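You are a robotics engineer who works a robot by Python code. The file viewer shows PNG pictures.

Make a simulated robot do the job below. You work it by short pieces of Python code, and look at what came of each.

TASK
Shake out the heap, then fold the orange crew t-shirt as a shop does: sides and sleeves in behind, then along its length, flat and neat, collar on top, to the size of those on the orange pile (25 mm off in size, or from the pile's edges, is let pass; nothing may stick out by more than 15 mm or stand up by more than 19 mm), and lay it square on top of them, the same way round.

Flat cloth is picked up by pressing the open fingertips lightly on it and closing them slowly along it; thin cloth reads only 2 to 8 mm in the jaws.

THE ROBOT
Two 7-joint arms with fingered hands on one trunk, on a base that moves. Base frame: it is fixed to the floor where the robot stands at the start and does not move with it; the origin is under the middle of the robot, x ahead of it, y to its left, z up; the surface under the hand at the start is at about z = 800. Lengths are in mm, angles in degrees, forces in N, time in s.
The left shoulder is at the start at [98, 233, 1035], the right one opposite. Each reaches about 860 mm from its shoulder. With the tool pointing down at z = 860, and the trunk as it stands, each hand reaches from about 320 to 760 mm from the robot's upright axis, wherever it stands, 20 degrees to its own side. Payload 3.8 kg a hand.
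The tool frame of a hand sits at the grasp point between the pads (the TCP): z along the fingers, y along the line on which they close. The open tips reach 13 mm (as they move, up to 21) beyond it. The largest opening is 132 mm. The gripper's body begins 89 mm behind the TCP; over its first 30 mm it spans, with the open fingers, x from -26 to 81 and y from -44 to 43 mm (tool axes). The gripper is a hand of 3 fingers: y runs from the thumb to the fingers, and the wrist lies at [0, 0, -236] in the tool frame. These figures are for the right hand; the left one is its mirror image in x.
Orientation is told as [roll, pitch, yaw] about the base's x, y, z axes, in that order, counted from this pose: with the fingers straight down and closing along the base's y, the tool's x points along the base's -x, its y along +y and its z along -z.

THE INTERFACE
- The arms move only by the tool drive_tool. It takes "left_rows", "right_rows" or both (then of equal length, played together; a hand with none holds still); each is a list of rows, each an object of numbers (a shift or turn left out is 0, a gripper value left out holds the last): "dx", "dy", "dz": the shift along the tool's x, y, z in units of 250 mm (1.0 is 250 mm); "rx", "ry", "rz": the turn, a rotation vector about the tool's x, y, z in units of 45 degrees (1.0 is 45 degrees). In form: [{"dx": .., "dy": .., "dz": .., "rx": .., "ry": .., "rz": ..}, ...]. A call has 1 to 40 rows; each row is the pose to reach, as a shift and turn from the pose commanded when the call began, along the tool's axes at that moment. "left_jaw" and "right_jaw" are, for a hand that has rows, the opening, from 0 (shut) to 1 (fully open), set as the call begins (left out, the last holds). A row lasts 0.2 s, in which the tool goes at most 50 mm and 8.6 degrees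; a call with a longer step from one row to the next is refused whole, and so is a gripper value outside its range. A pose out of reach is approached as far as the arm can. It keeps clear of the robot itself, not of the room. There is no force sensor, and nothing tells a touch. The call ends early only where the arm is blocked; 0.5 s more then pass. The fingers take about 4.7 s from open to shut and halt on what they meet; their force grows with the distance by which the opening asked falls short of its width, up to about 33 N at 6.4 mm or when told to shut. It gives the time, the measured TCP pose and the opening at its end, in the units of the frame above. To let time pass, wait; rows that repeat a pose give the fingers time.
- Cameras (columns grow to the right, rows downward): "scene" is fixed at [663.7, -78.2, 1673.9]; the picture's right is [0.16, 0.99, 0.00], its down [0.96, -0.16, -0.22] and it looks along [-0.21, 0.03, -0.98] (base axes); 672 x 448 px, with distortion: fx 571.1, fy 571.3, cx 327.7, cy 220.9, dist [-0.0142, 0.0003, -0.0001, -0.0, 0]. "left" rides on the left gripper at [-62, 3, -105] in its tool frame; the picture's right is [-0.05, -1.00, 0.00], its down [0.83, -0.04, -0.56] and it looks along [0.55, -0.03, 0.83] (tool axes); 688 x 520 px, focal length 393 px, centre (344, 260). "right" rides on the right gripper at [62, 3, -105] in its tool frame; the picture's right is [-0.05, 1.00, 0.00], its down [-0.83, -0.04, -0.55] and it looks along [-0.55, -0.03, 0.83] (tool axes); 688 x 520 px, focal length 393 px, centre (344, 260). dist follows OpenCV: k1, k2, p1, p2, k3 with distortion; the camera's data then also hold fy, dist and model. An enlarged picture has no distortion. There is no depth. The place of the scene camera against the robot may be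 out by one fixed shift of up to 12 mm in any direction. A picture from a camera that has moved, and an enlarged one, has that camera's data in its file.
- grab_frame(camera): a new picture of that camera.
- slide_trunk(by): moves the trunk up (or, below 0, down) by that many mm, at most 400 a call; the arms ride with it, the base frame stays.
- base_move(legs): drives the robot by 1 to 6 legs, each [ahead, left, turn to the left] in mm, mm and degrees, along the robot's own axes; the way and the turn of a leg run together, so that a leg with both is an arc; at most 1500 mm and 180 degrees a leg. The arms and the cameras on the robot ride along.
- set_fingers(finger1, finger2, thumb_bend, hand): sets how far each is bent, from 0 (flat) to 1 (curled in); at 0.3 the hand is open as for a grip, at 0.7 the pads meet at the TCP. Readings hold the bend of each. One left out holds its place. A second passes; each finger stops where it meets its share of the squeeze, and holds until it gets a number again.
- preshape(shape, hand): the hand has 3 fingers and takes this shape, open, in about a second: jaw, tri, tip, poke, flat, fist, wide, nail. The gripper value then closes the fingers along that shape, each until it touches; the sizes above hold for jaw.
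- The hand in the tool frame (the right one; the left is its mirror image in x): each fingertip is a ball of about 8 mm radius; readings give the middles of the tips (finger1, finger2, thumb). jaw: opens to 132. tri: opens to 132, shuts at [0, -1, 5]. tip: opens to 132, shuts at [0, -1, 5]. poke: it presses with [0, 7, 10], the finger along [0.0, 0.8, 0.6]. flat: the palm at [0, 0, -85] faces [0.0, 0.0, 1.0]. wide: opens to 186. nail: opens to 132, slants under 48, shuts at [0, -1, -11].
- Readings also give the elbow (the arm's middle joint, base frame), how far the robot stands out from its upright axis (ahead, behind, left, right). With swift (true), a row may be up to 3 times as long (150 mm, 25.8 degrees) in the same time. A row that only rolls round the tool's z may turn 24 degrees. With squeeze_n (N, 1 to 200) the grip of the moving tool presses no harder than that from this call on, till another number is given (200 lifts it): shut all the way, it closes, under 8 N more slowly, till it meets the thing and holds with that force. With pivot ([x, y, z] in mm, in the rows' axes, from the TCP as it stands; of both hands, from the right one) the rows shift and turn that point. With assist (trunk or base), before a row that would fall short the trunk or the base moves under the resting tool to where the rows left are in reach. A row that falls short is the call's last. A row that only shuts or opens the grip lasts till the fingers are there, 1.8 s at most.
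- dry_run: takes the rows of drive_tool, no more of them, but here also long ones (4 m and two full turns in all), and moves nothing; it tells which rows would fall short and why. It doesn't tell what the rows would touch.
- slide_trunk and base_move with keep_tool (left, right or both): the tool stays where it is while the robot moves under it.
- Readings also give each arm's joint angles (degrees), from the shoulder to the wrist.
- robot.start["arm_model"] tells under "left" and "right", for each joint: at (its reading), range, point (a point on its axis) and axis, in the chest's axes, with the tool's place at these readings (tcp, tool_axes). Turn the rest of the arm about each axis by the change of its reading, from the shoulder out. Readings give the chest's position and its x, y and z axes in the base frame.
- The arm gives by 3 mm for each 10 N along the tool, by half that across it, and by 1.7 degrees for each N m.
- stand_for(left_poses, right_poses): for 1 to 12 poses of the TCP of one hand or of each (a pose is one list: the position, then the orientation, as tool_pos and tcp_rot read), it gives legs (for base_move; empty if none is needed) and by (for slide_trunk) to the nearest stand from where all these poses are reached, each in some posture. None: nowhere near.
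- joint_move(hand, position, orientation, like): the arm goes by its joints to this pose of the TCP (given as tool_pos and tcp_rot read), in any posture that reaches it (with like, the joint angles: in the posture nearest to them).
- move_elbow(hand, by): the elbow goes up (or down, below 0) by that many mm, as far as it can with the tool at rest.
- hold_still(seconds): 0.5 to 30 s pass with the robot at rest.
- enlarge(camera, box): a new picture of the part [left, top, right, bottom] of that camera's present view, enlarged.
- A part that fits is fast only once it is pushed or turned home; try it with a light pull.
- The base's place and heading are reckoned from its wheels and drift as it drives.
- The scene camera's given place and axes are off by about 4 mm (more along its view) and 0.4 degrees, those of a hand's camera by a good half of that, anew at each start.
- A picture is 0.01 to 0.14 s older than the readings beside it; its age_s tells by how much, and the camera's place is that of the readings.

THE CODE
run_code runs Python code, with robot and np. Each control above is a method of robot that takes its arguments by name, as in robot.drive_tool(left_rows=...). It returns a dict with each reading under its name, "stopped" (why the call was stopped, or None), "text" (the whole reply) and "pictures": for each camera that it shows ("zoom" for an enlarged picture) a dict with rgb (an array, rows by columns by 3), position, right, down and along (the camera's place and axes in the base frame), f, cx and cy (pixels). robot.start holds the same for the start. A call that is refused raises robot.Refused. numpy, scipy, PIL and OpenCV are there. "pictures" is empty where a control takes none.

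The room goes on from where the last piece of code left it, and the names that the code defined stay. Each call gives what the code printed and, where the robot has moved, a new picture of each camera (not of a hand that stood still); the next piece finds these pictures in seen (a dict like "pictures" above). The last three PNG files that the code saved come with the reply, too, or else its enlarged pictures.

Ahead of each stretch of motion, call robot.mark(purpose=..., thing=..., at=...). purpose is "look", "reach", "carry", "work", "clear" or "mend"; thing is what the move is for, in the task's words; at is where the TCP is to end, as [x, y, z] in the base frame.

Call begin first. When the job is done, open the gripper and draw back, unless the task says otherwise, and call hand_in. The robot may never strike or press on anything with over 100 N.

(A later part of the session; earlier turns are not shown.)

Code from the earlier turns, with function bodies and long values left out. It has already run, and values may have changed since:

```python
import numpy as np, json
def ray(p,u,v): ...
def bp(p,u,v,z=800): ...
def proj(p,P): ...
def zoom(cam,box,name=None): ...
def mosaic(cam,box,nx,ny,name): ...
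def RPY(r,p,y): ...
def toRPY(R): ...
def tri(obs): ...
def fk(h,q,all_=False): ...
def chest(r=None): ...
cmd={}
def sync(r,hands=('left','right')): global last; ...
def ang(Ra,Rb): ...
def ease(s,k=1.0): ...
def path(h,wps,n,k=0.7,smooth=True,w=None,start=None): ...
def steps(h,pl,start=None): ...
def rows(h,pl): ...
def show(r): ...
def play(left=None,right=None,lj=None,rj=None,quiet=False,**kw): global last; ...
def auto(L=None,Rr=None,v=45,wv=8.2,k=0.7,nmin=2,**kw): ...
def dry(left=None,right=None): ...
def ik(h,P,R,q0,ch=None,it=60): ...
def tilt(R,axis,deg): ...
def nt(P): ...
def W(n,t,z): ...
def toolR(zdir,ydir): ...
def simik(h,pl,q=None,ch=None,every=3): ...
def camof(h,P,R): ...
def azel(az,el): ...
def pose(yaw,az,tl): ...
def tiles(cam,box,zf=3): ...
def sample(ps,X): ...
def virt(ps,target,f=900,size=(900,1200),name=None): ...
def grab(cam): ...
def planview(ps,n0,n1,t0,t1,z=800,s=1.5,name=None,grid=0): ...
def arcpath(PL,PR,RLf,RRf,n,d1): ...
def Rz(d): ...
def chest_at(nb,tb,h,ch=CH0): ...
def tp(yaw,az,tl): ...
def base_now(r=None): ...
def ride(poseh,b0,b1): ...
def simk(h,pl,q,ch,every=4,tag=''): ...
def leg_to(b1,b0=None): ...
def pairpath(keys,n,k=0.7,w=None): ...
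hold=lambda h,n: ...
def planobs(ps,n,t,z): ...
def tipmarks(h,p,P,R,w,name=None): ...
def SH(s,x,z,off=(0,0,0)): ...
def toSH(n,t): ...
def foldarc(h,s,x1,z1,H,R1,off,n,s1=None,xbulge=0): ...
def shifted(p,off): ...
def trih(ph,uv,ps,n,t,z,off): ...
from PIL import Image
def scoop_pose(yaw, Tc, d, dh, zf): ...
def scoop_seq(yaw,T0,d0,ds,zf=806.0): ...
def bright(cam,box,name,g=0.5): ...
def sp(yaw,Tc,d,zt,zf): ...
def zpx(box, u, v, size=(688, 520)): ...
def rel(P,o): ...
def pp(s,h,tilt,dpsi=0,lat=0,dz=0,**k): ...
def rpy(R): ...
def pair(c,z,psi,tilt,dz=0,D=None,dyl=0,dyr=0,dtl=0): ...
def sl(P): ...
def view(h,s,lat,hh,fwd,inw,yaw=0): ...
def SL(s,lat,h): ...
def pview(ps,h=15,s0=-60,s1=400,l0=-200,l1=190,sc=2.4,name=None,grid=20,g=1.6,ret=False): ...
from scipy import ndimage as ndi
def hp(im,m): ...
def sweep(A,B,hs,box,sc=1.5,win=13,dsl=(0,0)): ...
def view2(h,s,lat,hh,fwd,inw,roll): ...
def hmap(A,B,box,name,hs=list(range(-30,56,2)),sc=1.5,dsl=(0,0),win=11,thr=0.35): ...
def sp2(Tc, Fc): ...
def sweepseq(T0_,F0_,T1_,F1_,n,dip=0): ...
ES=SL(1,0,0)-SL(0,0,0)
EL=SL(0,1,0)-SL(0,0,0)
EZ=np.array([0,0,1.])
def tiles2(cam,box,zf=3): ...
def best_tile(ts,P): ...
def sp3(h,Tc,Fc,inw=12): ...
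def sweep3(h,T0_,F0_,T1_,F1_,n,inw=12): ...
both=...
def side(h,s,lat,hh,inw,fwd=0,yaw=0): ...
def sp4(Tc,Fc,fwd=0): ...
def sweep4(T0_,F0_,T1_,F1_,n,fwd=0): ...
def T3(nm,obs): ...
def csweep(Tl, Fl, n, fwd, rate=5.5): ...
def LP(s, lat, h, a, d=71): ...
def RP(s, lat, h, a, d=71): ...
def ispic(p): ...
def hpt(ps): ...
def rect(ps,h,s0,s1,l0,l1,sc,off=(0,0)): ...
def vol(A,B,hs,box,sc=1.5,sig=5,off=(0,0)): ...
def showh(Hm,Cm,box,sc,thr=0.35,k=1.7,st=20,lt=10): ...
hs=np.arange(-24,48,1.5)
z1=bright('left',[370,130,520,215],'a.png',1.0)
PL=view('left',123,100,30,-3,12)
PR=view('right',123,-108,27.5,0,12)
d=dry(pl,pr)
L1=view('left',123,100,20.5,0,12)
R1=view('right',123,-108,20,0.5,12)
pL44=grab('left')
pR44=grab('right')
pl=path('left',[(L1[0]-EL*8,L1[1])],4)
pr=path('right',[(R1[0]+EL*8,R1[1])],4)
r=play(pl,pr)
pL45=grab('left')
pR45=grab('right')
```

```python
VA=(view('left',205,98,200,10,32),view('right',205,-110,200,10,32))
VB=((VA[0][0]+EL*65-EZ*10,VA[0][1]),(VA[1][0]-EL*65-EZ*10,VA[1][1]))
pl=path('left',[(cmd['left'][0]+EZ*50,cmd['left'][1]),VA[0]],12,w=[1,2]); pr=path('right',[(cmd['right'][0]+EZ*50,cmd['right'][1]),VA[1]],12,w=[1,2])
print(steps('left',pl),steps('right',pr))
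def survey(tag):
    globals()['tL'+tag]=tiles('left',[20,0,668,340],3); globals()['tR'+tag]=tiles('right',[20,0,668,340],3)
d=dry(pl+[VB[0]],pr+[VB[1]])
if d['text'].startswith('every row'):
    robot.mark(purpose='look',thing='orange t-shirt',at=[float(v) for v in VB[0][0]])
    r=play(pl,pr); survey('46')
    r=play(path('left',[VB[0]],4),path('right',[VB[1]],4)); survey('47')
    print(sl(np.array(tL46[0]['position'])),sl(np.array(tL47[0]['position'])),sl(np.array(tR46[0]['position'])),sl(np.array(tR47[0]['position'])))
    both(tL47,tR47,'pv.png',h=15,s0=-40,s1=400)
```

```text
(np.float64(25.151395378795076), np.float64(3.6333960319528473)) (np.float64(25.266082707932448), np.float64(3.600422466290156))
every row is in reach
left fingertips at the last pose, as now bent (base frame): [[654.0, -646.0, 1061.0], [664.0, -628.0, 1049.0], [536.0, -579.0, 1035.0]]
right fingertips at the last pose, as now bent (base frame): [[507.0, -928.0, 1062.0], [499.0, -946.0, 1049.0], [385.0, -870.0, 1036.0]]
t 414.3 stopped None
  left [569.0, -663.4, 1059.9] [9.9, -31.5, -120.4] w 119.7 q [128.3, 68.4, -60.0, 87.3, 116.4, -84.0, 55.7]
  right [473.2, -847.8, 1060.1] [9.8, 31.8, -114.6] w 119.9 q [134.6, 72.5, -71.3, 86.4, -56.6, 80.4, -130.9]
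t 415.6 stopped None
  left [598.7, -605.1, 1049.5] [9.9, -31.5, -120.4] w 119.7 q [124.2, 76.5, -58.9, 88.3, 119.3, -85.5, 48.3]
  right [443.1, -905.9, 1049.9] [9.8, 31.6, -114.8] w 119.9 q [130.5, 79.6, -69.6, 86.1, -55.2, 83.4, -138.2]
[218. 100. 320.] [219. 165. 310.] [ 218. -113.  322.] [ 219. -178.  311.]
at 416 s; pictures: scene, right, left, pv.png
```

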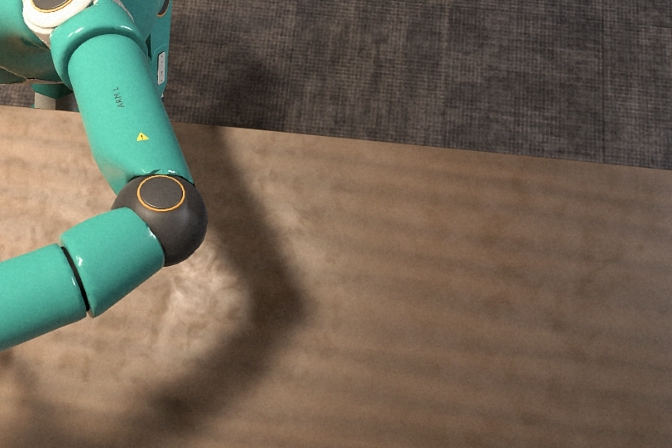

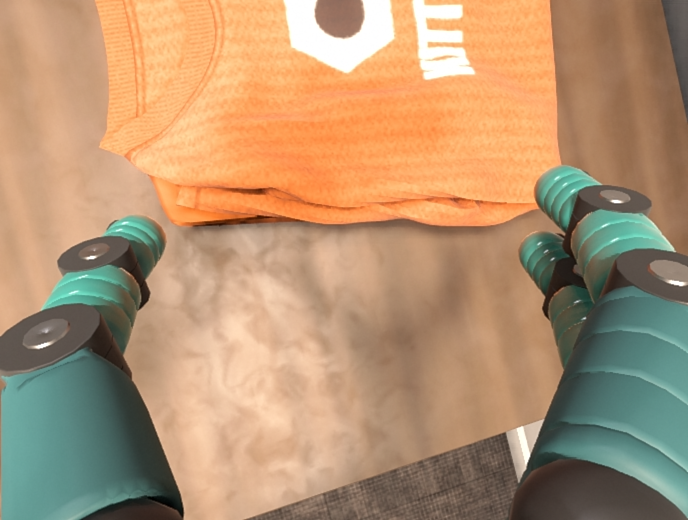

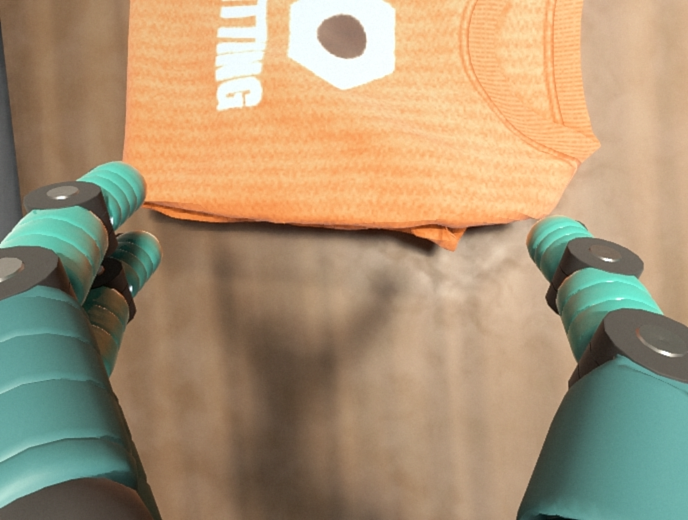

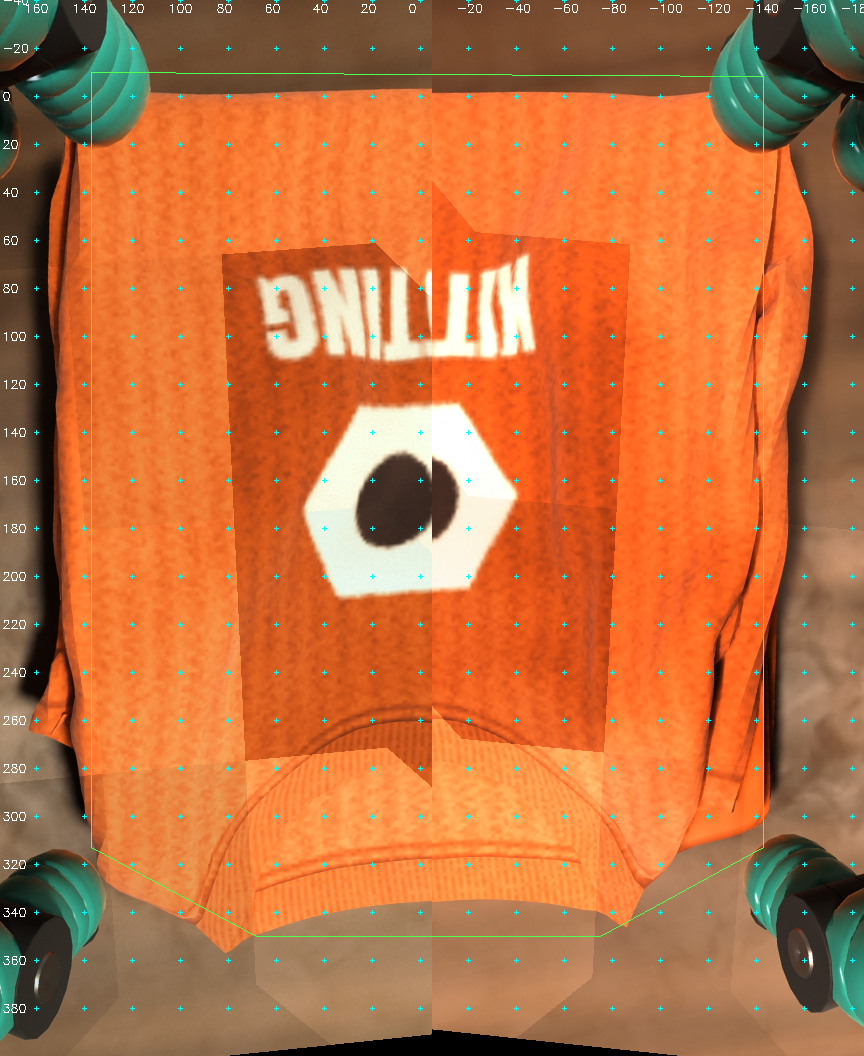

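```python
def heights(LA,LB,RA,RB,name='a.png'):
    a,b,c,d=hpt(LA),hpt(LB),hpt(RA),hpt(RB)
    bl=(-20,370,-5,175); br=(-20,370,-185,-5); res=[]
    for A,B,bx,tb,tbx in((a,b,bl,(120,200,50,120),(280,310,185,215)),(c,d,br,(120,200,-130,-60),(280,310,-230,-190))):
        sc=[(np.mean(vol(A,B,hs[14:42],tb,off=(o,0)).max(0)),o) for o in(-1,-0.5,0,0.5,1)]; o=max(sc)[1]
        C=vol(A,B,hs,bx,sig=3.5,off=(o,0)); hh=np.arange(-80,-45,1.); Ct=vol(A,B,hh,tbx,sig=8,off=(o,0))
        print('off',o,round(max(sc)[0],2),'table',hh[Ct.mean((1,2)).argmax()],Ct.mean((1,2)).max().round(2))
        res.append((hs[C.argmax(0)],C.max(0),bx))
    Image.fromarray(np.hstack([showh(H,Q,bx,1.5,0.55,2.0) for H,Q,bx in res])).save(name)
    vals=[]
    for H,Q,bx in res:
        S,L=np.meshgrid(np.arange(bx[0],bx[1],1/1.5),np.arange(bx[3],bx[2],-1/1.5),indexing='ij'); S=S[:H.shape[0],:H.shape[1]];L=L[:H.shape[0],:H.shape[1]]
        m=(Q>0.7)&(S>5)&(S<335)&(L<138)&(L>-143)&~((S>300)&(abs(L)>110)); vals.append(ndi.median_filter(H,9)[m])
    v=np.concatenate(vals); print('pct 10,50,75,90,99,99.9',np.percentile(v,[10,50,75,90,99,99.9]))
    return res
res=heights(tL46,tL47,tR46,tR47)
Image.open('a.png').save('a.png')
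```

```text
off 0 0.93 table -80.0 -1.0
off -0.5 0.85 table -80.0 -0.79
pct 10,50,75,90,99,99.9 [-1.5 12.  19.5 24.  30.  33. ]
at 416 s; pictures: a.png
```

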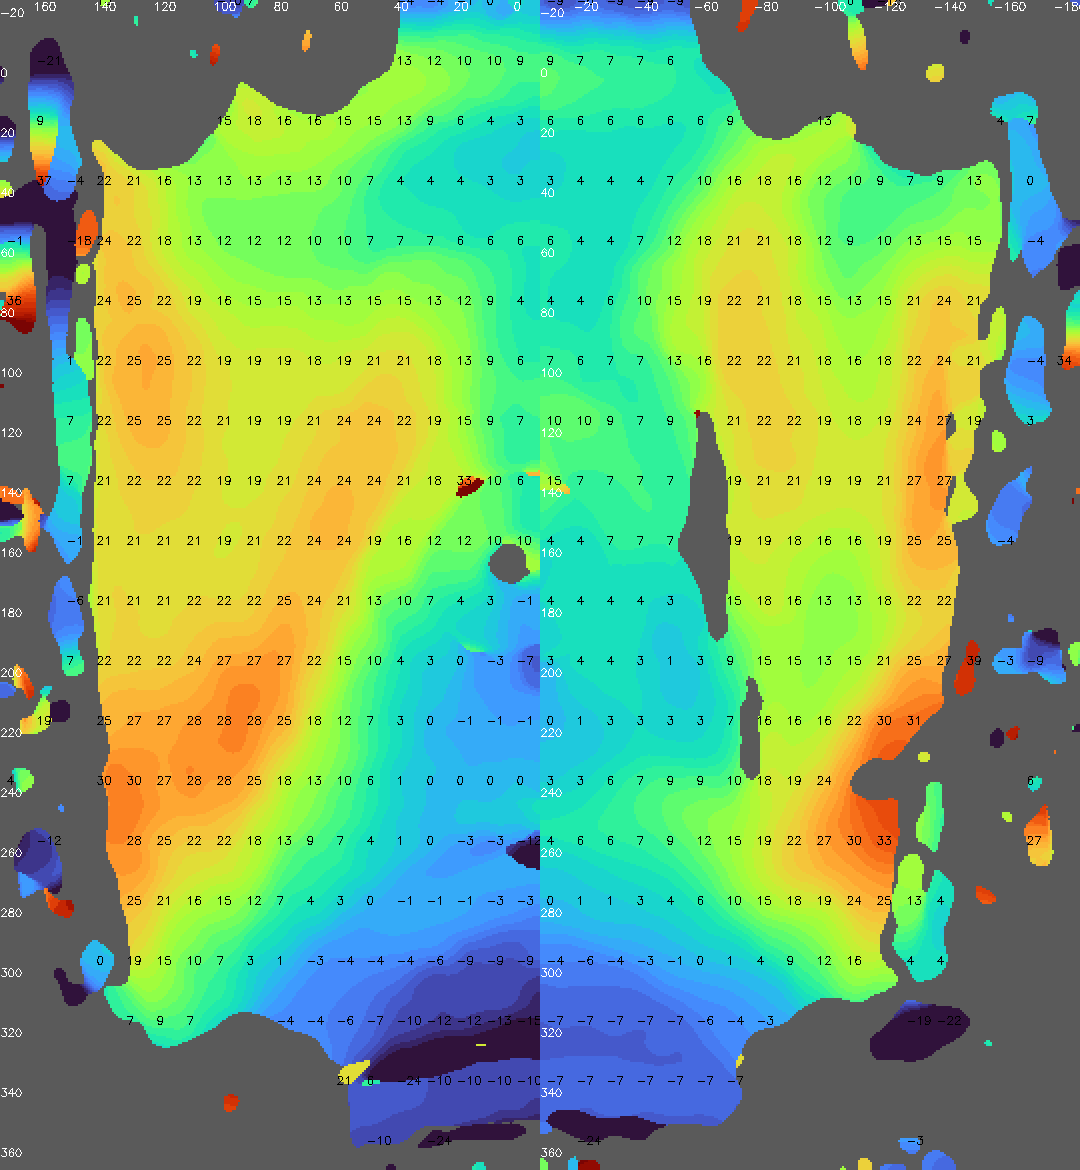

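```python
Lh=sp4(*LP(272,190,12,52,66),10)[:2]; Rh=sp4(*RP(75,-190,22,56,86),10)[:2]
pl=path('left',[side('left',255,190,130,42,10),Lh],18,w=[2,1]); pr=path('right',[side('right',110,-200,135,42,10),Rh],18,w=[2,1])
print(steps('left',pl),steps('right',pr))
d=dry(pl,pr)
if d['text'].startswith('every row'):
    robot.mark(purpose='reach',thing='bulging edges of the orange t-shirt',at=[float(v) for v in Rh[0]])
    r=play(pl,pr,lj=50,rj=70)
    pL48=grab('left');pR48=grab('right')
    zL48=bright('left',[230,60,530,330],'a.png',0.8); zR48=bright('right',[270,60,570,400],'b.png',0.8)
```

```text
(np.float64(17.011409460759207), np.float64(10.033418644204364)) (np.float64(15.991289902099354), np.float64(10.248567588811522))
every row is in reach
left fingertips at the last pose, as now bent (base frame): [[511.0, -603.0, 949.0], [534.0, -610.0, 952.0], [562.0, -530.0, 844.0]]
right fingertips at the last pose, as now bent (base frame): [[555.0, -998.0, 862.0], [535.0, -984.0, 860.0], [580.0, -923.0, 975.0]]
Traceback (most recent call last):
  File "code214", line 7, in <module>
    r=play(pl,pr,lj=50,rj=70)
  File "code5", line 46, in play
    r=robot.drive_tool(**a,**kw);last=r
Refused: row 6 steps farther than a row can; nothing moved
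at 416 s; pictures: scene
```

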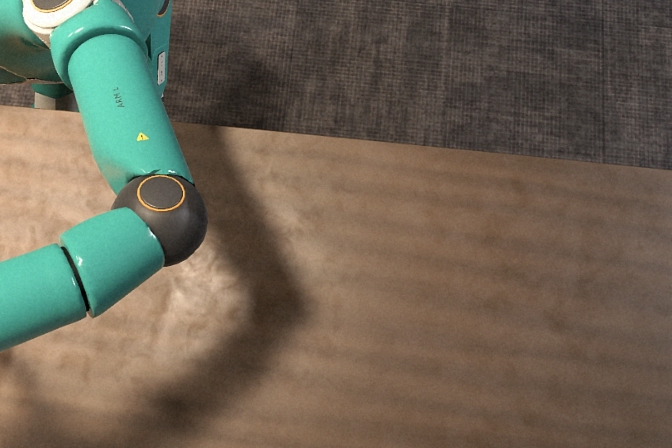

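```python
pl=path('left',[side('left',255,190,130,42,10),Lh],20,w=[2.5,1]); pr=path('right',[side('right',110,-200,135,42,10),Rh],20,w=[2.5,1])
print(steps('left',pl),steps('right',pr))
if max(steps('left',pl)[1],steps('right',pr)[1])>8.5:
    pl=path('left',[side('left',255,190,130,42,10),Lh],22,w=[2.5,1]); pr=path('right',[side('right',110,-200,135,42,10),Rh],22,w=[2.5,1])
r=play(pl,pr,lj=50,rj=70)
pL48=grab('left');pR48=grab('right')
zL48=bright('left',[230,60,530,330],'a.png',0.8); zR48=bright('right',[270,60,570,400],'b.png',0.8)
```

```text
(np.float64(17.234360945402404), np.float64(8.433213558062544)) (np.float64(16.174193195726733), np.float64(8.614048930432059))
t 420.3 stopped None
  left [543.3, -564.5, 900.7] [52.2, 5.9, 160.3] w 50.8 q [81.4, 96.0, -47.0, 115.7, 134.2, -46.8, -57.5]
  right [560.4, -960.2, 919.8] [-56.5, 5.7, 144.4] w 69.1 q [112.5, 65.3, -76.3, 55.3, -30.8, 67.8, -81.4]
at 420 s; pictures: scene, right, left, a.png, b.png
```

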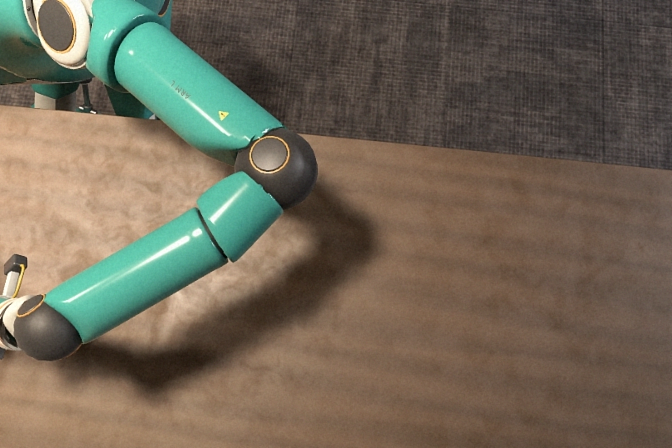

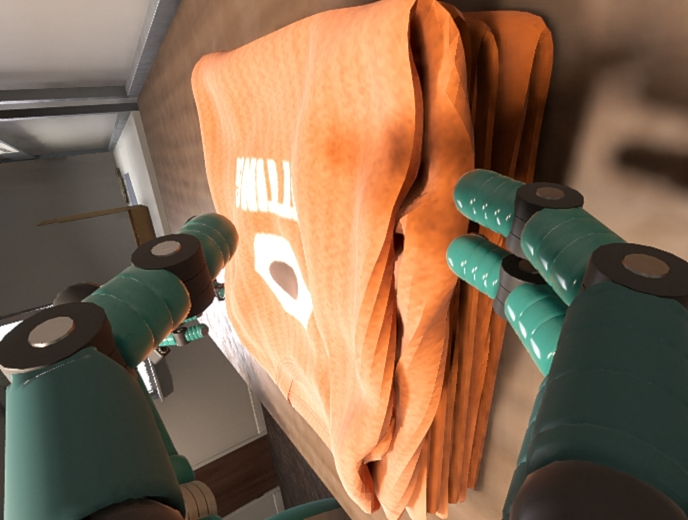

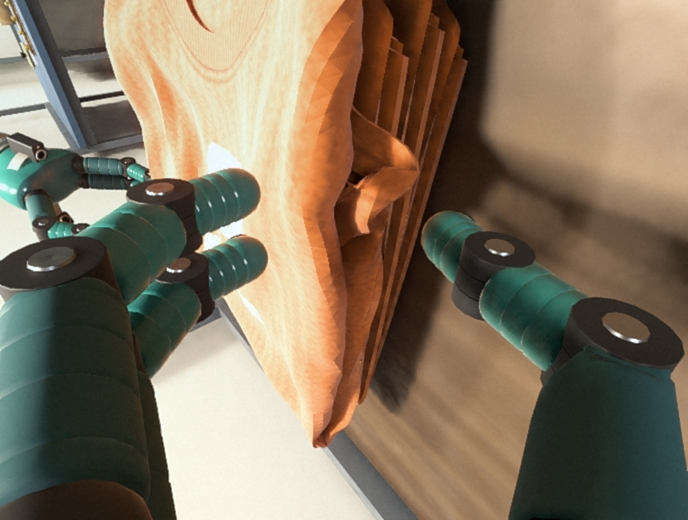

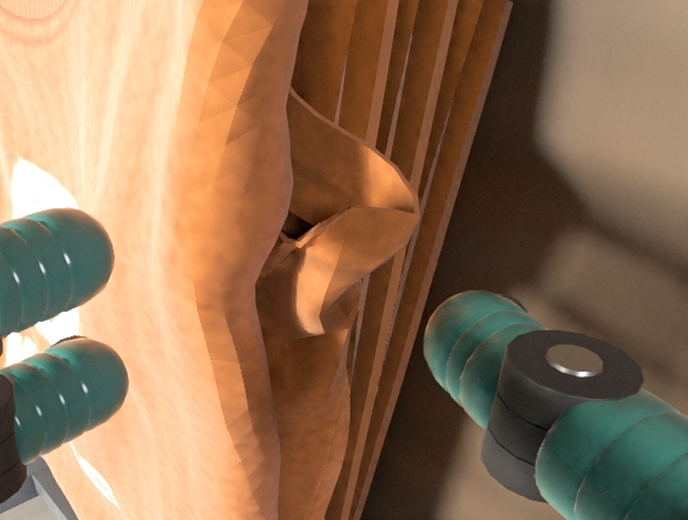

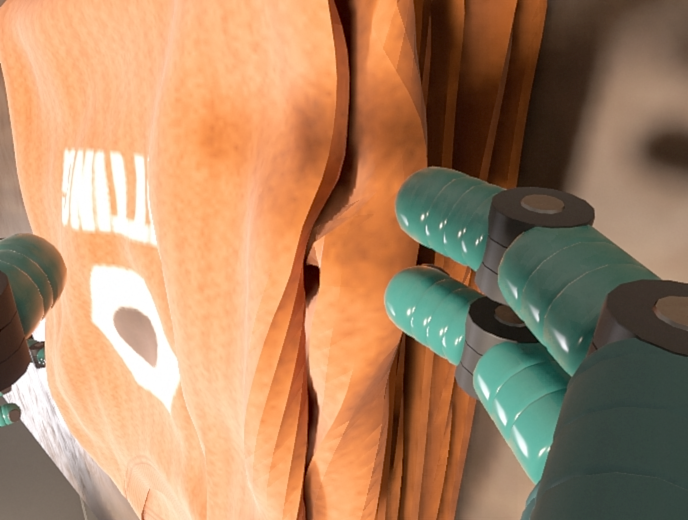

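```python
print(sl(np.array(pR48['position'])),sl(np.array(pL48['position'])))
def atlat(p,u,v,lat):
    o=np.array(p['position']); d=ray(p,u,v); l0=(o-SL(0,0,0))@EL; t=(lat-l0)/(d@EL); X=o+t*d; q=X-SL(0,0,0); return np.array([q@ES,q@EL,q@EZ]).round(1)
for nm,pts in [('lid edge lower',[(348,40,-156),(348,130,-156),(335,190,-154),(315,235,-150),(304,290,-146),(306,370,-145),(304,450,-143)]),('lid edge upper',[(333,40,-155),(335,130,-155),(320,190,-152),(293,260,-146)]),('bottom silhouette',[(414,10,-160),(424,90,-165),(427,150,-167),(417,255,-166),(402,335,-160),(386,400,-156),(386,470,-156)]),('pile top edge',[(431,30,-146),(433,100,-146)])]:
    print(nm,[atlat(zR48,u,v,l).tolist() for u,v,l in pts])
for nm,(u,v,l) in dict(corner=(416,210,162),c2=(350,207,153),c3=(298,243,146),wr=(315,335,150),lid=(255,285,143),lid2=(292,170,140),panel=(290,88,128),pile=(345,60,133),side=(360,283,152),side2=(348,400,150)).items(): print(nm,atlat(zL48,u,v,l))
T3('corner',[(zL48,416,210),(z1,346,350)]); T3('c2',[(zL48,350,207),(z1,360,288)]); T3('c3',[(zL48,298,243),(z1,305,233)]); T3('wr',[(zL48,318,335),(z1,170,272)])
```

```text
[  32. -266.  121.] [350. 245. 100.]
lid edge lower [[33.0, -156.0, 16.1], [52.9, -156.0, 15.2], [67.5, -154.0, 17.1], [79.6, -150.0, 20.1], [96.5, -146.0, 20.4], [123.2, -145.0, 18.6], [154.3, -143.0, 17.6]]
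lid edge upper [[32.8, -155.0, 19.8], [52.6, -155.0, 18.5], [67.3, -152.0, 20.3], [86.7, -146.0, 24.3]]
bottom silhouette [[27.4, -160.0, -0.6], [44.7, -165.0, -0.2], [58.5, -167.0, -0.6], [85.9, -166.0, -1.4], [113.1, -160.0, -5.2], [137.4, -156.0, -4.8], [166.0, -156.0, -7.2]]
pile top edge [[31.8, -146.0, -24.1], [50.2, -146.0, -27.4]]
corner [276.6 162.   -3.2]
c2 [275.6 153.    5.6]
c3 [265.9 146.   12. ]
wr [242.5 150.    8. ]
lid [256.9 143.   20.3]
lid2 [278.8 140.    9.9]
panel [289.2 128.    1.8]
pile [294.6 133.   -7.8]
side [254.1 152.   -1.8]
side2 [213.8 150.   -6.6]
corner [271. 161.  -8.] [3.5 3.5]
c2 [271. 151.   2.] [2.8 2.8]
c3 [260. 144.   8.] [2.7 2.7]
wr [239. 151.   6.] [2.7 2.7]
at 420 s; pictures: none, as the robot has not moved
```

```python
Lw=[sp4(*LP(257,168,10,52,66),10)[:2],sp4(*LP(260,152,6,52,66),10)[:2],sp4(*LP(270,138,6,52,66),10)[:2],sp4(*LP(281,124,6.5,52,66),10)[:2]]
Rw=[sp4(*RP(72,-172,15,56,86),8)[:2],sp4(*RP(72,-160,8,56,86),6)[:2],sp4(*RP(72,-144,8,56,86),6)[:2],sp4(*RP(72,-126,8.5,56,86),6)[:2]]
pl=path('left',Lw,13,w=[1,1,1,1]); pr=path('right',Rw,13,w=[1,1,1,1])
print(steps('left',pl),steps('right',pr))
d=dry(pl,pr)
if d['text'].startswith('every row'):
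    robot.mark(purpose='work',thing='bulging edges of the orange t-shirt',at=[float(v) for v in Rw[-1][0]])
    r=play(pl,pr)
    for h in('left','right'): print(h,(np.array(r[h+'_tool_pos'])-cmd[h][0]).round(1),r[h+'_fingertips'])
    pL49=grab('left');pR49=grab('right')
    zL49=bright('left',[300,90,600,360],'a.png',0.8); zR49=bright('right',[330,40,630,400],'b.png',0.8)
```

```text
(np.float64(7.899912028043749), np.float64(1.2335432541554784e-13)) (np.float64(6.499228614494204), np.float64(0.8142011834319481))
every row is in reach
left fingertips at the last pose, as now bent (base frame): [[483.0, -637.0, 917.0], [506.0, -645.0, 919.0], [513.0, -604.0, 866.0]]
right fingertips at the last pose, as now bent (base frame): [[594.0, -929.0, 869.0], [573.0, -916.0, 867.0], [606.0, -880.0, 941.0]]
t 423.2 stopped None
  left [504.4, -618.4, 895.5] [52.3, 5.9, 160.4] w 49.9 q [87.8, 88.1, -50.8, 121.4, 118.8, -42.2, -39.4]
  right [592.0, -905.2, 906.7] [-56.1, 3.6, 147.5] w 69.1 q [114.8, 57.7, -79.2, 52.2, -30.2, 66.7, -79.9]
left [0.4 0.8 0.1] [[-11.1, 33.3, 5.4], [12.7, 32.2, 5.4], [0.0, -35.1, 5.1]]
right [ 0.4 -0.4 -0.1] [[12.1, 42.3, 5.3], [-12.8, 43.4, 5.3], [-0.2, -44.1, 3.4]]
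at 424 s; pictures: scene, right, left, a.png, b.png
```

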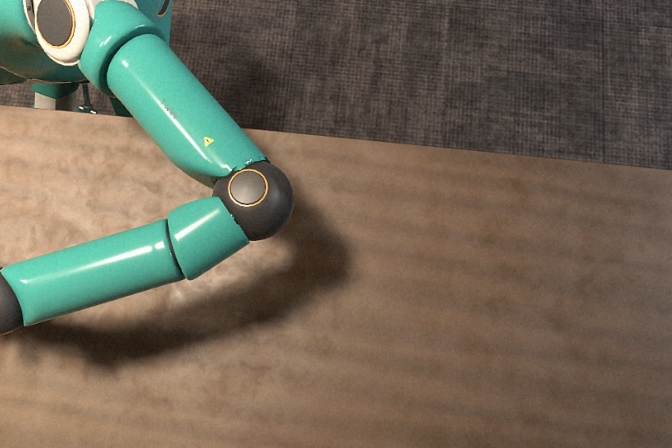

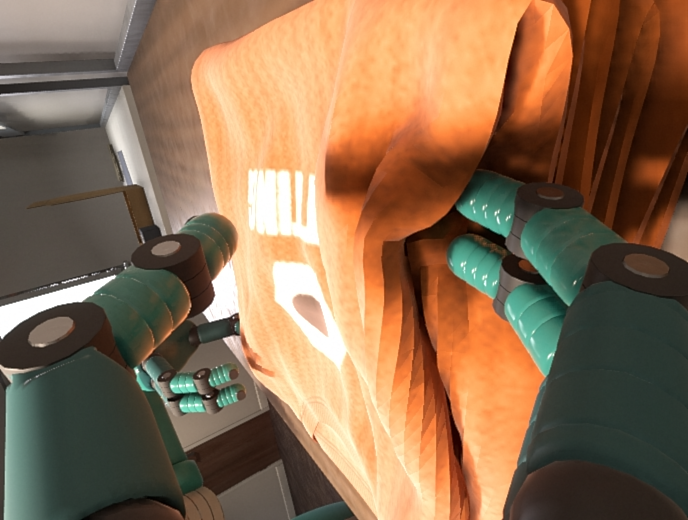

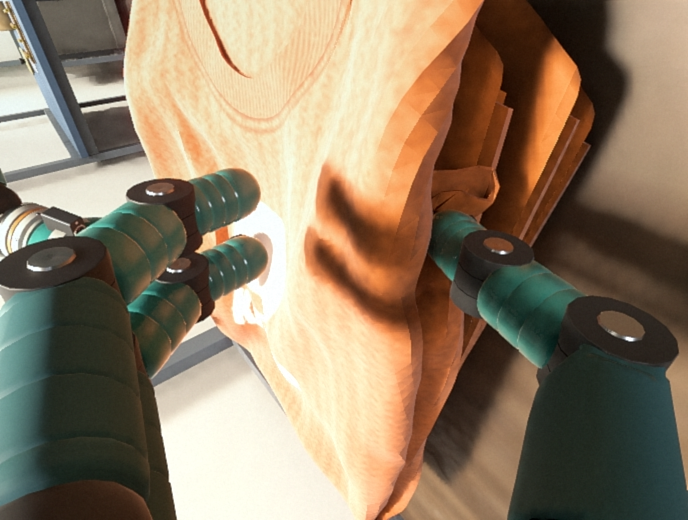

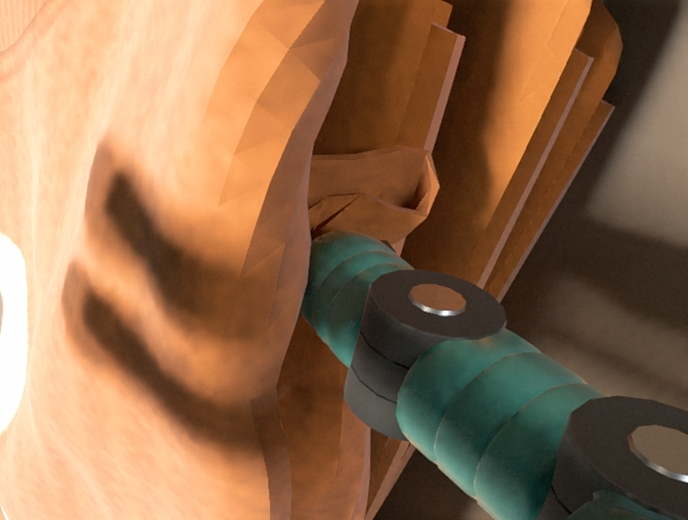

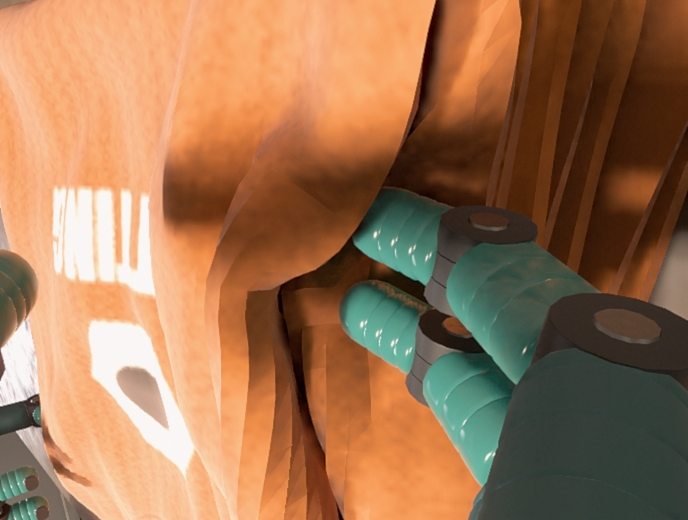

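```python
print(sl(np.array(pR49['position'])))
for nm,(u,v) in dict(r1=(345,40),r2=(330,110),r3=(325,180),r4=(327,240),r5=(345,330),k1=(362,225),k2=(357,300)).items(): print(nm,[atlat(pR49,u,v,l).tolist() for l in(-60,-80,-100,-120)])
for nm,(u,v) in dict(b1=(570,50),b2=(566,120),b3=(555,178),e1=(505,80),e2=(470,175),e3=(405,240),e4=(425,340)).items(): print(nm,[atlat(pR49,u,v,l).tolist() for l in(-120,-130,-140,-150)])
print('L', [atlat(zL49,u,v,l).tolist() for u,v,l in[(438,185,138),(430,152,133),(350,470,148),(460,36,133)]])
```

```text
[  22. -200.  107.]
r1 [[16.5, -60.0, 12.9], [17.3, -80.0, 26.3], [18.0, -100.0, 39.8], [18.7, -120.0, 53.2]]
r2 [[40.3, -60.0, 21.4], [37.6, -80.0, 33.6], [34.9, -100.0, 45.8], [32.3, -120.0, 58.1]]
r3 [[67.4, -60.0, 25.9], [60.8, -80.0, 37.5], [54.3, -100.0, 49.1], [47.7, -120.0, 60.7]]
r4 [[94.6, -60.0, 27.2], [84.1, -80.0, 38.6], [73.7, -100.0, 50.0], [63.2, -120.0, 61.4]]
r5 [[147.9, -60.0, 20.5], [129.8, -80.0, 32.9], [111.7, -100.0, 45.3], [93.7, -120.0, 57.6]]
k1 [[92.6, -60.0, 7.7], [82.4, -80.0, 21.9], [72.3, -100.0, 36.1], [62.1, -120.0, 50.3]]
k2 [[132.7, -60.0, 12.3], [116.8, -80.0, 25.8], [100.9, -100.0, 39.3], [85.0, -120.0, 52.9]]
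b1 [[23.7, -120.0, -34.6], [23.5, -130.0, -16.9], [23.2, -140.0, 0.9], [22.9, -150.0, 18.6]]
b2 [[46.1, -120.0, -40.7], [43.0, -130.0, -22.2], [40.0, -140.0, -3.7], [36.9, -150.0, 14.9]]
b3 [[67.4, -120.0, -41.2], [61.6, -130.0, -22.6], [55.9, -140.0, -4.0], [50.1, -150.0, 14.6]]
e1 [[30.4, -120.0, -2.9], [29.3, -130.0, 10.9], [28.2, -140.0, 24.6], [27.1, -150.0, 38.4]]
e2 [[56.6, -120.0, 8.5], [52.2, -130.0, 20.8], [47.8, -140.0, 33.2], [43.4, -150.0, 45.5]]
e3 [[71.1, -120.0, 34.8], [64.9, -130.0, 43.8], [58.7, -140.0, 52.9], [52.5, -150.0, 61.9]]
e4 [[113.9, -120.0, 24.0], [102.3, -130.0, 34.4], [90.7, -140.0, 44.8], [79.1, -150.0, 55.2]]
L [[308.5, 138.0, 11.3], [309.3, 133.0, 6.7], [269.4, 148.0, 25.6], [325.7, 133.0, 9.4]]
at 424 s; pictures: none, as the robot has not moved
```

```python
Lw=[sp4(*LP(281,127,12,52,66),10)[:2],sp4(*LP(278,150,14,52,66),10)[:2],sp4(*LP(262,185,16,52,66),10)[:2]]
Rw=[sp4(*RP(72,-128,16,56,86),6)[:2],sp4(*RP(72,-152,18,56,86),6)[:2],sp4(*RP(80,-188,22,56,86),8)[:2]]
pl=path('left',Lw,10,w=[1,1.3,1.3]); pr=path('right',Rw,10,w=[1,1.3,1.3])
r=play(pl,pr)
pL50=grab('left');pR50=grab('right')
zL50=bright('left',[230,20,530,300],'a.png',0.8); zR50=bright('right',[270,0,570,380],'b.png',0.8)
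```

```text
t 425.9 stopped None
  left [549.5, -574.1, 904.7] [52.2, 5.9, 160.3] w 49.5 q [83.4, 93.8, -47.4, 113.9, 132.5, -48.1, -55.6]
  right [556.6, -956.2, 919.5] [-56.5, 4.4, 146.0] w 69.3 q [113.0, 64.6, -77.0, 53.8, -29.8, 70.2, -81.9]
at 426 s; pictures: scene, right, left, a.png, b.png
```

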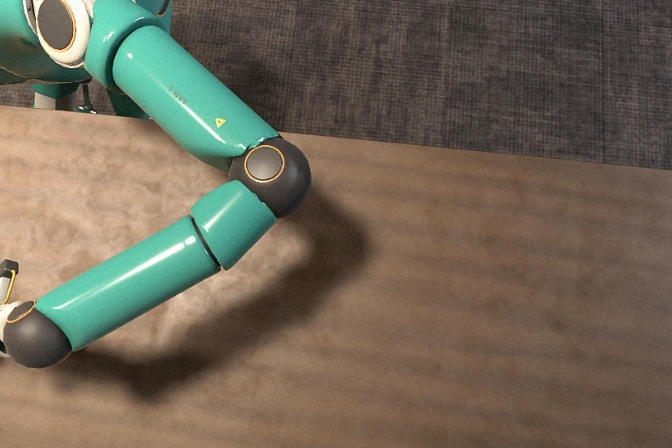

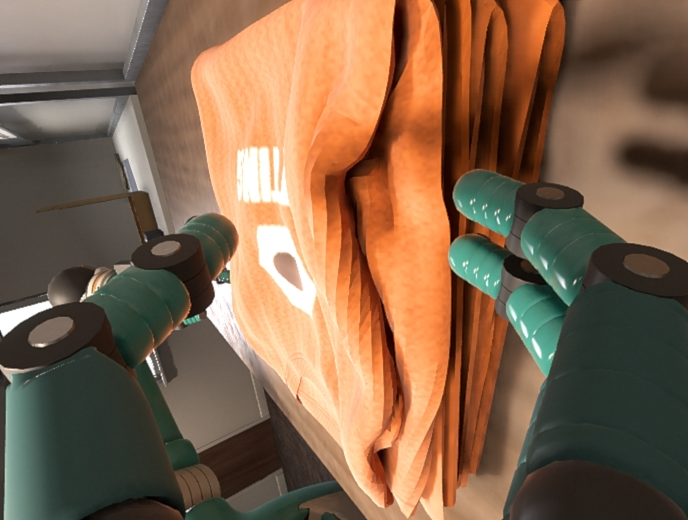

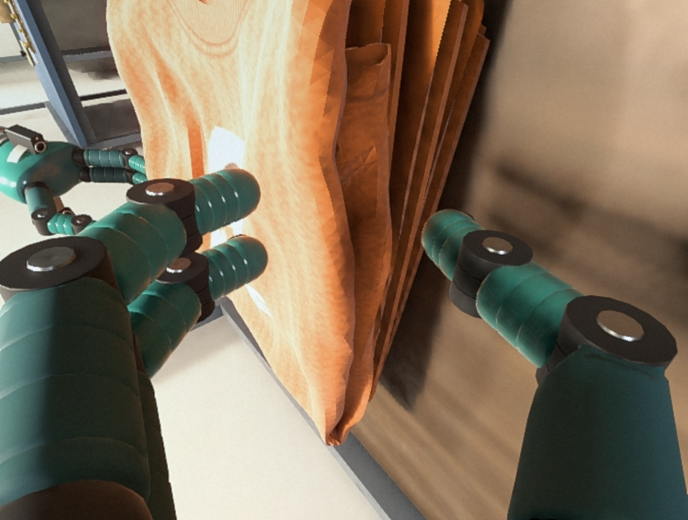

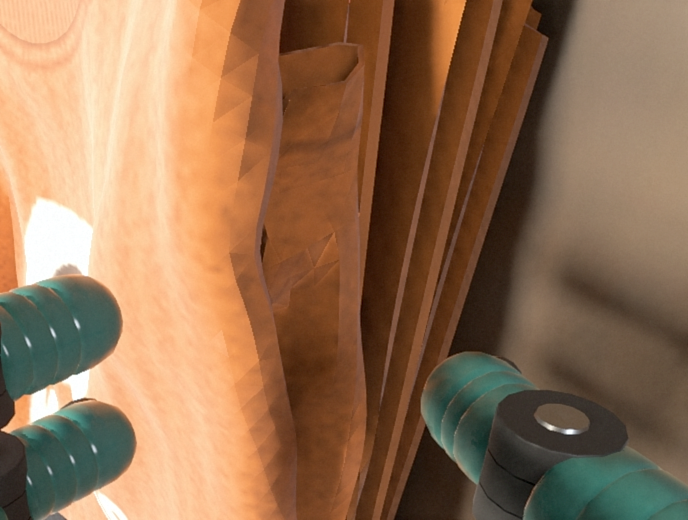

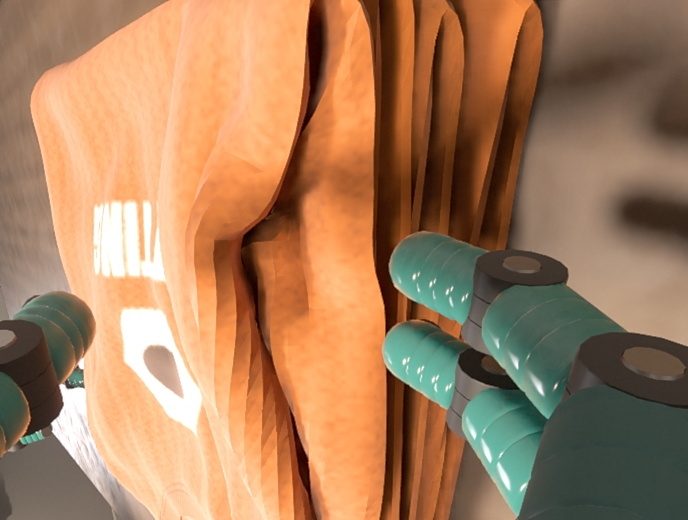

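```python
def ath(p,u,v,h):
    q=bp(p,u,v,860+h)-SL(0,0,0); return np.array([q@ES,q@EL,q@EZ]).round(1).tolist()
print(sl(np.array(pR50['position'])),sl(np.array(pL50['position'])))
for (u,v) in[(372,20),(375,150),(375,250),(386,330),(383,450),(375,515)]: print('Rb',[ath(zR50,u,v,h) for h in(-6,-2,2)])
for (u,v) in[(440,420),(425,470),(412,500)]: print('Rb',[ath(pR50,u,v,h) for h in(-6,-2,2)])
for (u,v) in[(362,50),(360,200),(360,330),(364,430),(357,510)]: print('Lb',[ath(zL50,u,v,h) for h in(-6,-2,2)])
for (u,v) in[(375,350),(362,410),(345,440)]: print('Lb',[ath(pL50,u,v,h) for h in(-6,-2,2)])
for (u,v) in[(340,180),(350,250),(354,320),(350,380),(342,420)]: print('Llid lower',[atlat(pL50,u,v,l).tolist() for l in(143,146)])
# stereo of the right lid between the last two places of the right camera
a,b=hpt([pR49,zR49]),hpt([pR50,zR50])
for p in a+b:
    g=np.log(p['rgb'].astype(np.float32)[...,1:].sum(2)+20); k=p['f']/393
    e=ndi.gaussian_filter(g,0.9*k)-ndi.gaussian_filter(g,5*k); p['hp']=(e/np.sqrt(ndi.gaussian_filter(e*e,8*k)+2e-5)).astype(np.float32)
hs2=np.arange(-10,60,1.); bx=(0,220,-165,-30)
C=vol(a,b,hs2,bx,sig=3.5); Image.fromarray(showh(hs2[C.argmax(0)],C.max(0),bx,1.5,0.4,2.6,st=10)).save('a.png')
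```

```text
[  33. -263.  120.] [341. 239. 104.]
Rb [[16.4, -139.0, -6.0], [16.9, -143.0, -2.0], [17.4, -146.9, 2.0]]
Rb [[49.6, -142.8, -6.0], [49.1, -146.6, -2.0], [48.5, -150.4, 2.0]]
Rb [[79.2, -145.1, -6.0], [77.7, -148.8, -2.0], [76.2, -152.6, 2.0]]
Rb [[104.4, -151.9, -6.0], [102.1, -155.5, -2.0], [99.8, -159.0, 2.0]]
Rb [[150.5, -154.6, -6.0], [146.8, -158.1, -2.0], [143.0, -161.5, 2.0]]
Rb [[182.0, -153.2, -6.0], [177.2, -156.7, -2.0], [172.5, -160.2, 2.0]]
Rb [[213.7, -153.7, -6.0], [207.9, -157.1, -2.0], [202.2, -160.6, 2.0]]
Rb [[266.3, -144.6, -6.0], [258.9, -148.3, -2.0], [251.5, -152.1, 2.0]]
Rb [[310.3, -133.9, -6.0], [301.5, -138.0, -2.0], [292.7, -142.1, 2.0]]
Lb [[300.1, 127.4, -6.0], [301.5, 131.5, -2.0], [303.0, 135.6, 2.0]]
Lb [[271.6, 132.4, -6.0], [274.1, 136.3, -2.0], [276.6, 140.2, 2.0]]
Lb [[241.2, 138.4, -6.0], [244.8, 142.1, -2.0], [248.4, 145.7, 2.0]]
Lb [[213.8, 145.4, -6.0], [218.4, 148.8, -2.0], [223.0, 152.2, 2.0]]
Lb [[184.9, 148.2, -6.0], [190.5, 151.5, -2.0], [196.2, 154.8, 2.0]]
Lb [[131.7, 147.2, -6.0], [139.3, 150.5, -2.0], [146.9, 153.9, 2.0]]
Lb [[47.9, 145.7, -6.0], [58.6, 149.1, -2.0], [69.2, 152.5, 2.0]]
Lb [[-36.3, 131.8, -6.0], [-22.6, 135.7, -2.0], [-8.9, 139.6, 2.0]]
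Llid lower [[263.7, 143.0, 26.3], [266.1, 146.0, 28.7]]
Llid lower [[225.4, 143.0, 18.4], [229.0, 146.0, 21.1]]
Llid lower [[170.3, 143.0, 11.1], [175.7, 146.0, 14.0]]
Llid lower [[104.2, 143.0, 8.4], [111.5, 146.0, 11.4]]
Llid lower [[48.8, 143.0, 11.6], [57.9, 146.0, 14.5]]
at 426 s; pictures: a.png
```

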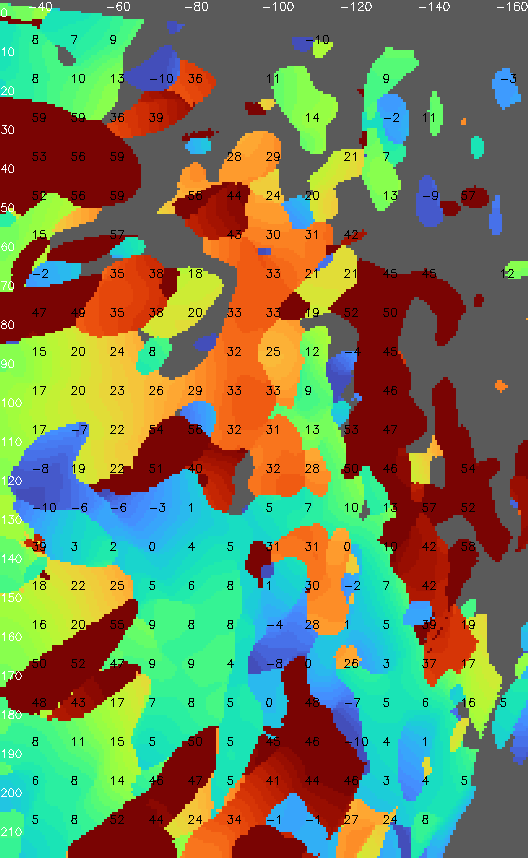

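```python
def tuckL(s): return [sp4(*LP(s,166,11,52,66),10)[:2],sp4(*LP(s,154,5,52,66),10)[:2],sp4(*LP(s,139,5,52,66),10)[:2]]
Lw=[sp4(*LP(205,180,15,52,66),10)[:2]]+tuckL(196)
Rw=[sp4(*RP(155,-182,20,56,86),7)[:2],sp4(*RP(165,-170,13,56,86),6)[:2],sp4(*RP(165,-159,7,56,86),6)[:2],sp4(*RP(165,-142,7,56,86),6)[:2]]
pl=path('left',Lw,12,w=[1.5,1,1,1.3]); pr=path('right',Rw,12,w=[1.5,1,1,1.3])
print(steps('left',pl),steps('right',pr))
d=dry(pl,pr)
if d['text'].startswith('every row'):
    robot.mark(purpose='work',thing='bulging edges of the orange t-shirt',at=[float(v) for v in Rw[-1][0]])
    r=play(pl,pr)
    pL51=grab('left');pR51=grab('right')
    Image.fromarray(np.hstack([pL51['rgb'],pR51['rgb']])).save('a.png')
    Lw=[sp4(*LP(196,144,10,52,66),10)[:2],sp4(*LP(192,168,13,52,66),10)[:2],sp4(*LP(140,174,14,52,66),10)[:2]]
    Rw=[sp4(*RP(165,-146,15,56,86),6)[:2],sp4(*RP(160,-168,20,56,86),6)[:2],sp4(*RP(112,-172,24,54,86),6)[:2]]
    pl=path('left',Lw,8,w=[1,1,1.4]); pr=path('right',Rw,8,w=[1,1,1.4])
    r=play(pl,pr)
    pL52=grab('left');pR52=grab('right')
    zR52=bright('right',[250,20,550,380],'b.png',0.8)
```

```text
(np.float64(16.6872952978653), np.float64(9.36857037767484e-14)) (np.float64(21.896840193468687), np.float64(0.5361111111111381))
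every row is in reach
left fingertips at the last pose, as now bent (base frame): [[565.0, -663.0, 915.0], [588.0, -671.0, 917.0], [595.0, -630.0, 864.0]]
right fingertips at the last pose, as now bent (base frame): [[504.0, -901.0, 867.0], [484.0, -888.0, 866.0], [516.0, -852.0, 939.0]]
t 428.6 stopped None
  left [586.8, -645.0, 893.2] [52.4, 5.9, 160.5] w 49.5 q [91.8, 78.3, -52.5, 101.0, 123.0, -51.2, -50.8]
  right [502.7, -876.1, 904.9] [-56.0, 3.5, 147.4] w 69.3 q [110.9, 76.6, -78.7, 86.1, -31.8, 53.1, -72.8]
t 430.8 stopped None
  left [652.7, -640.1, 902.6] [52.3, 6.2, 160.4] w 49.5 q [93.7, 72.7, -49.7, 83.8, 125.2, -61.8, -59.9]
  right [536.7, -925.7, 921.9] [-54.0, 3.5, 147.7] w 69.1 q [113.5, 69.0, -77.1, 66.0, -32.9, 66.2, -76.1]
at 431 s; pictures: scene, right, left, a.png, b.png
```

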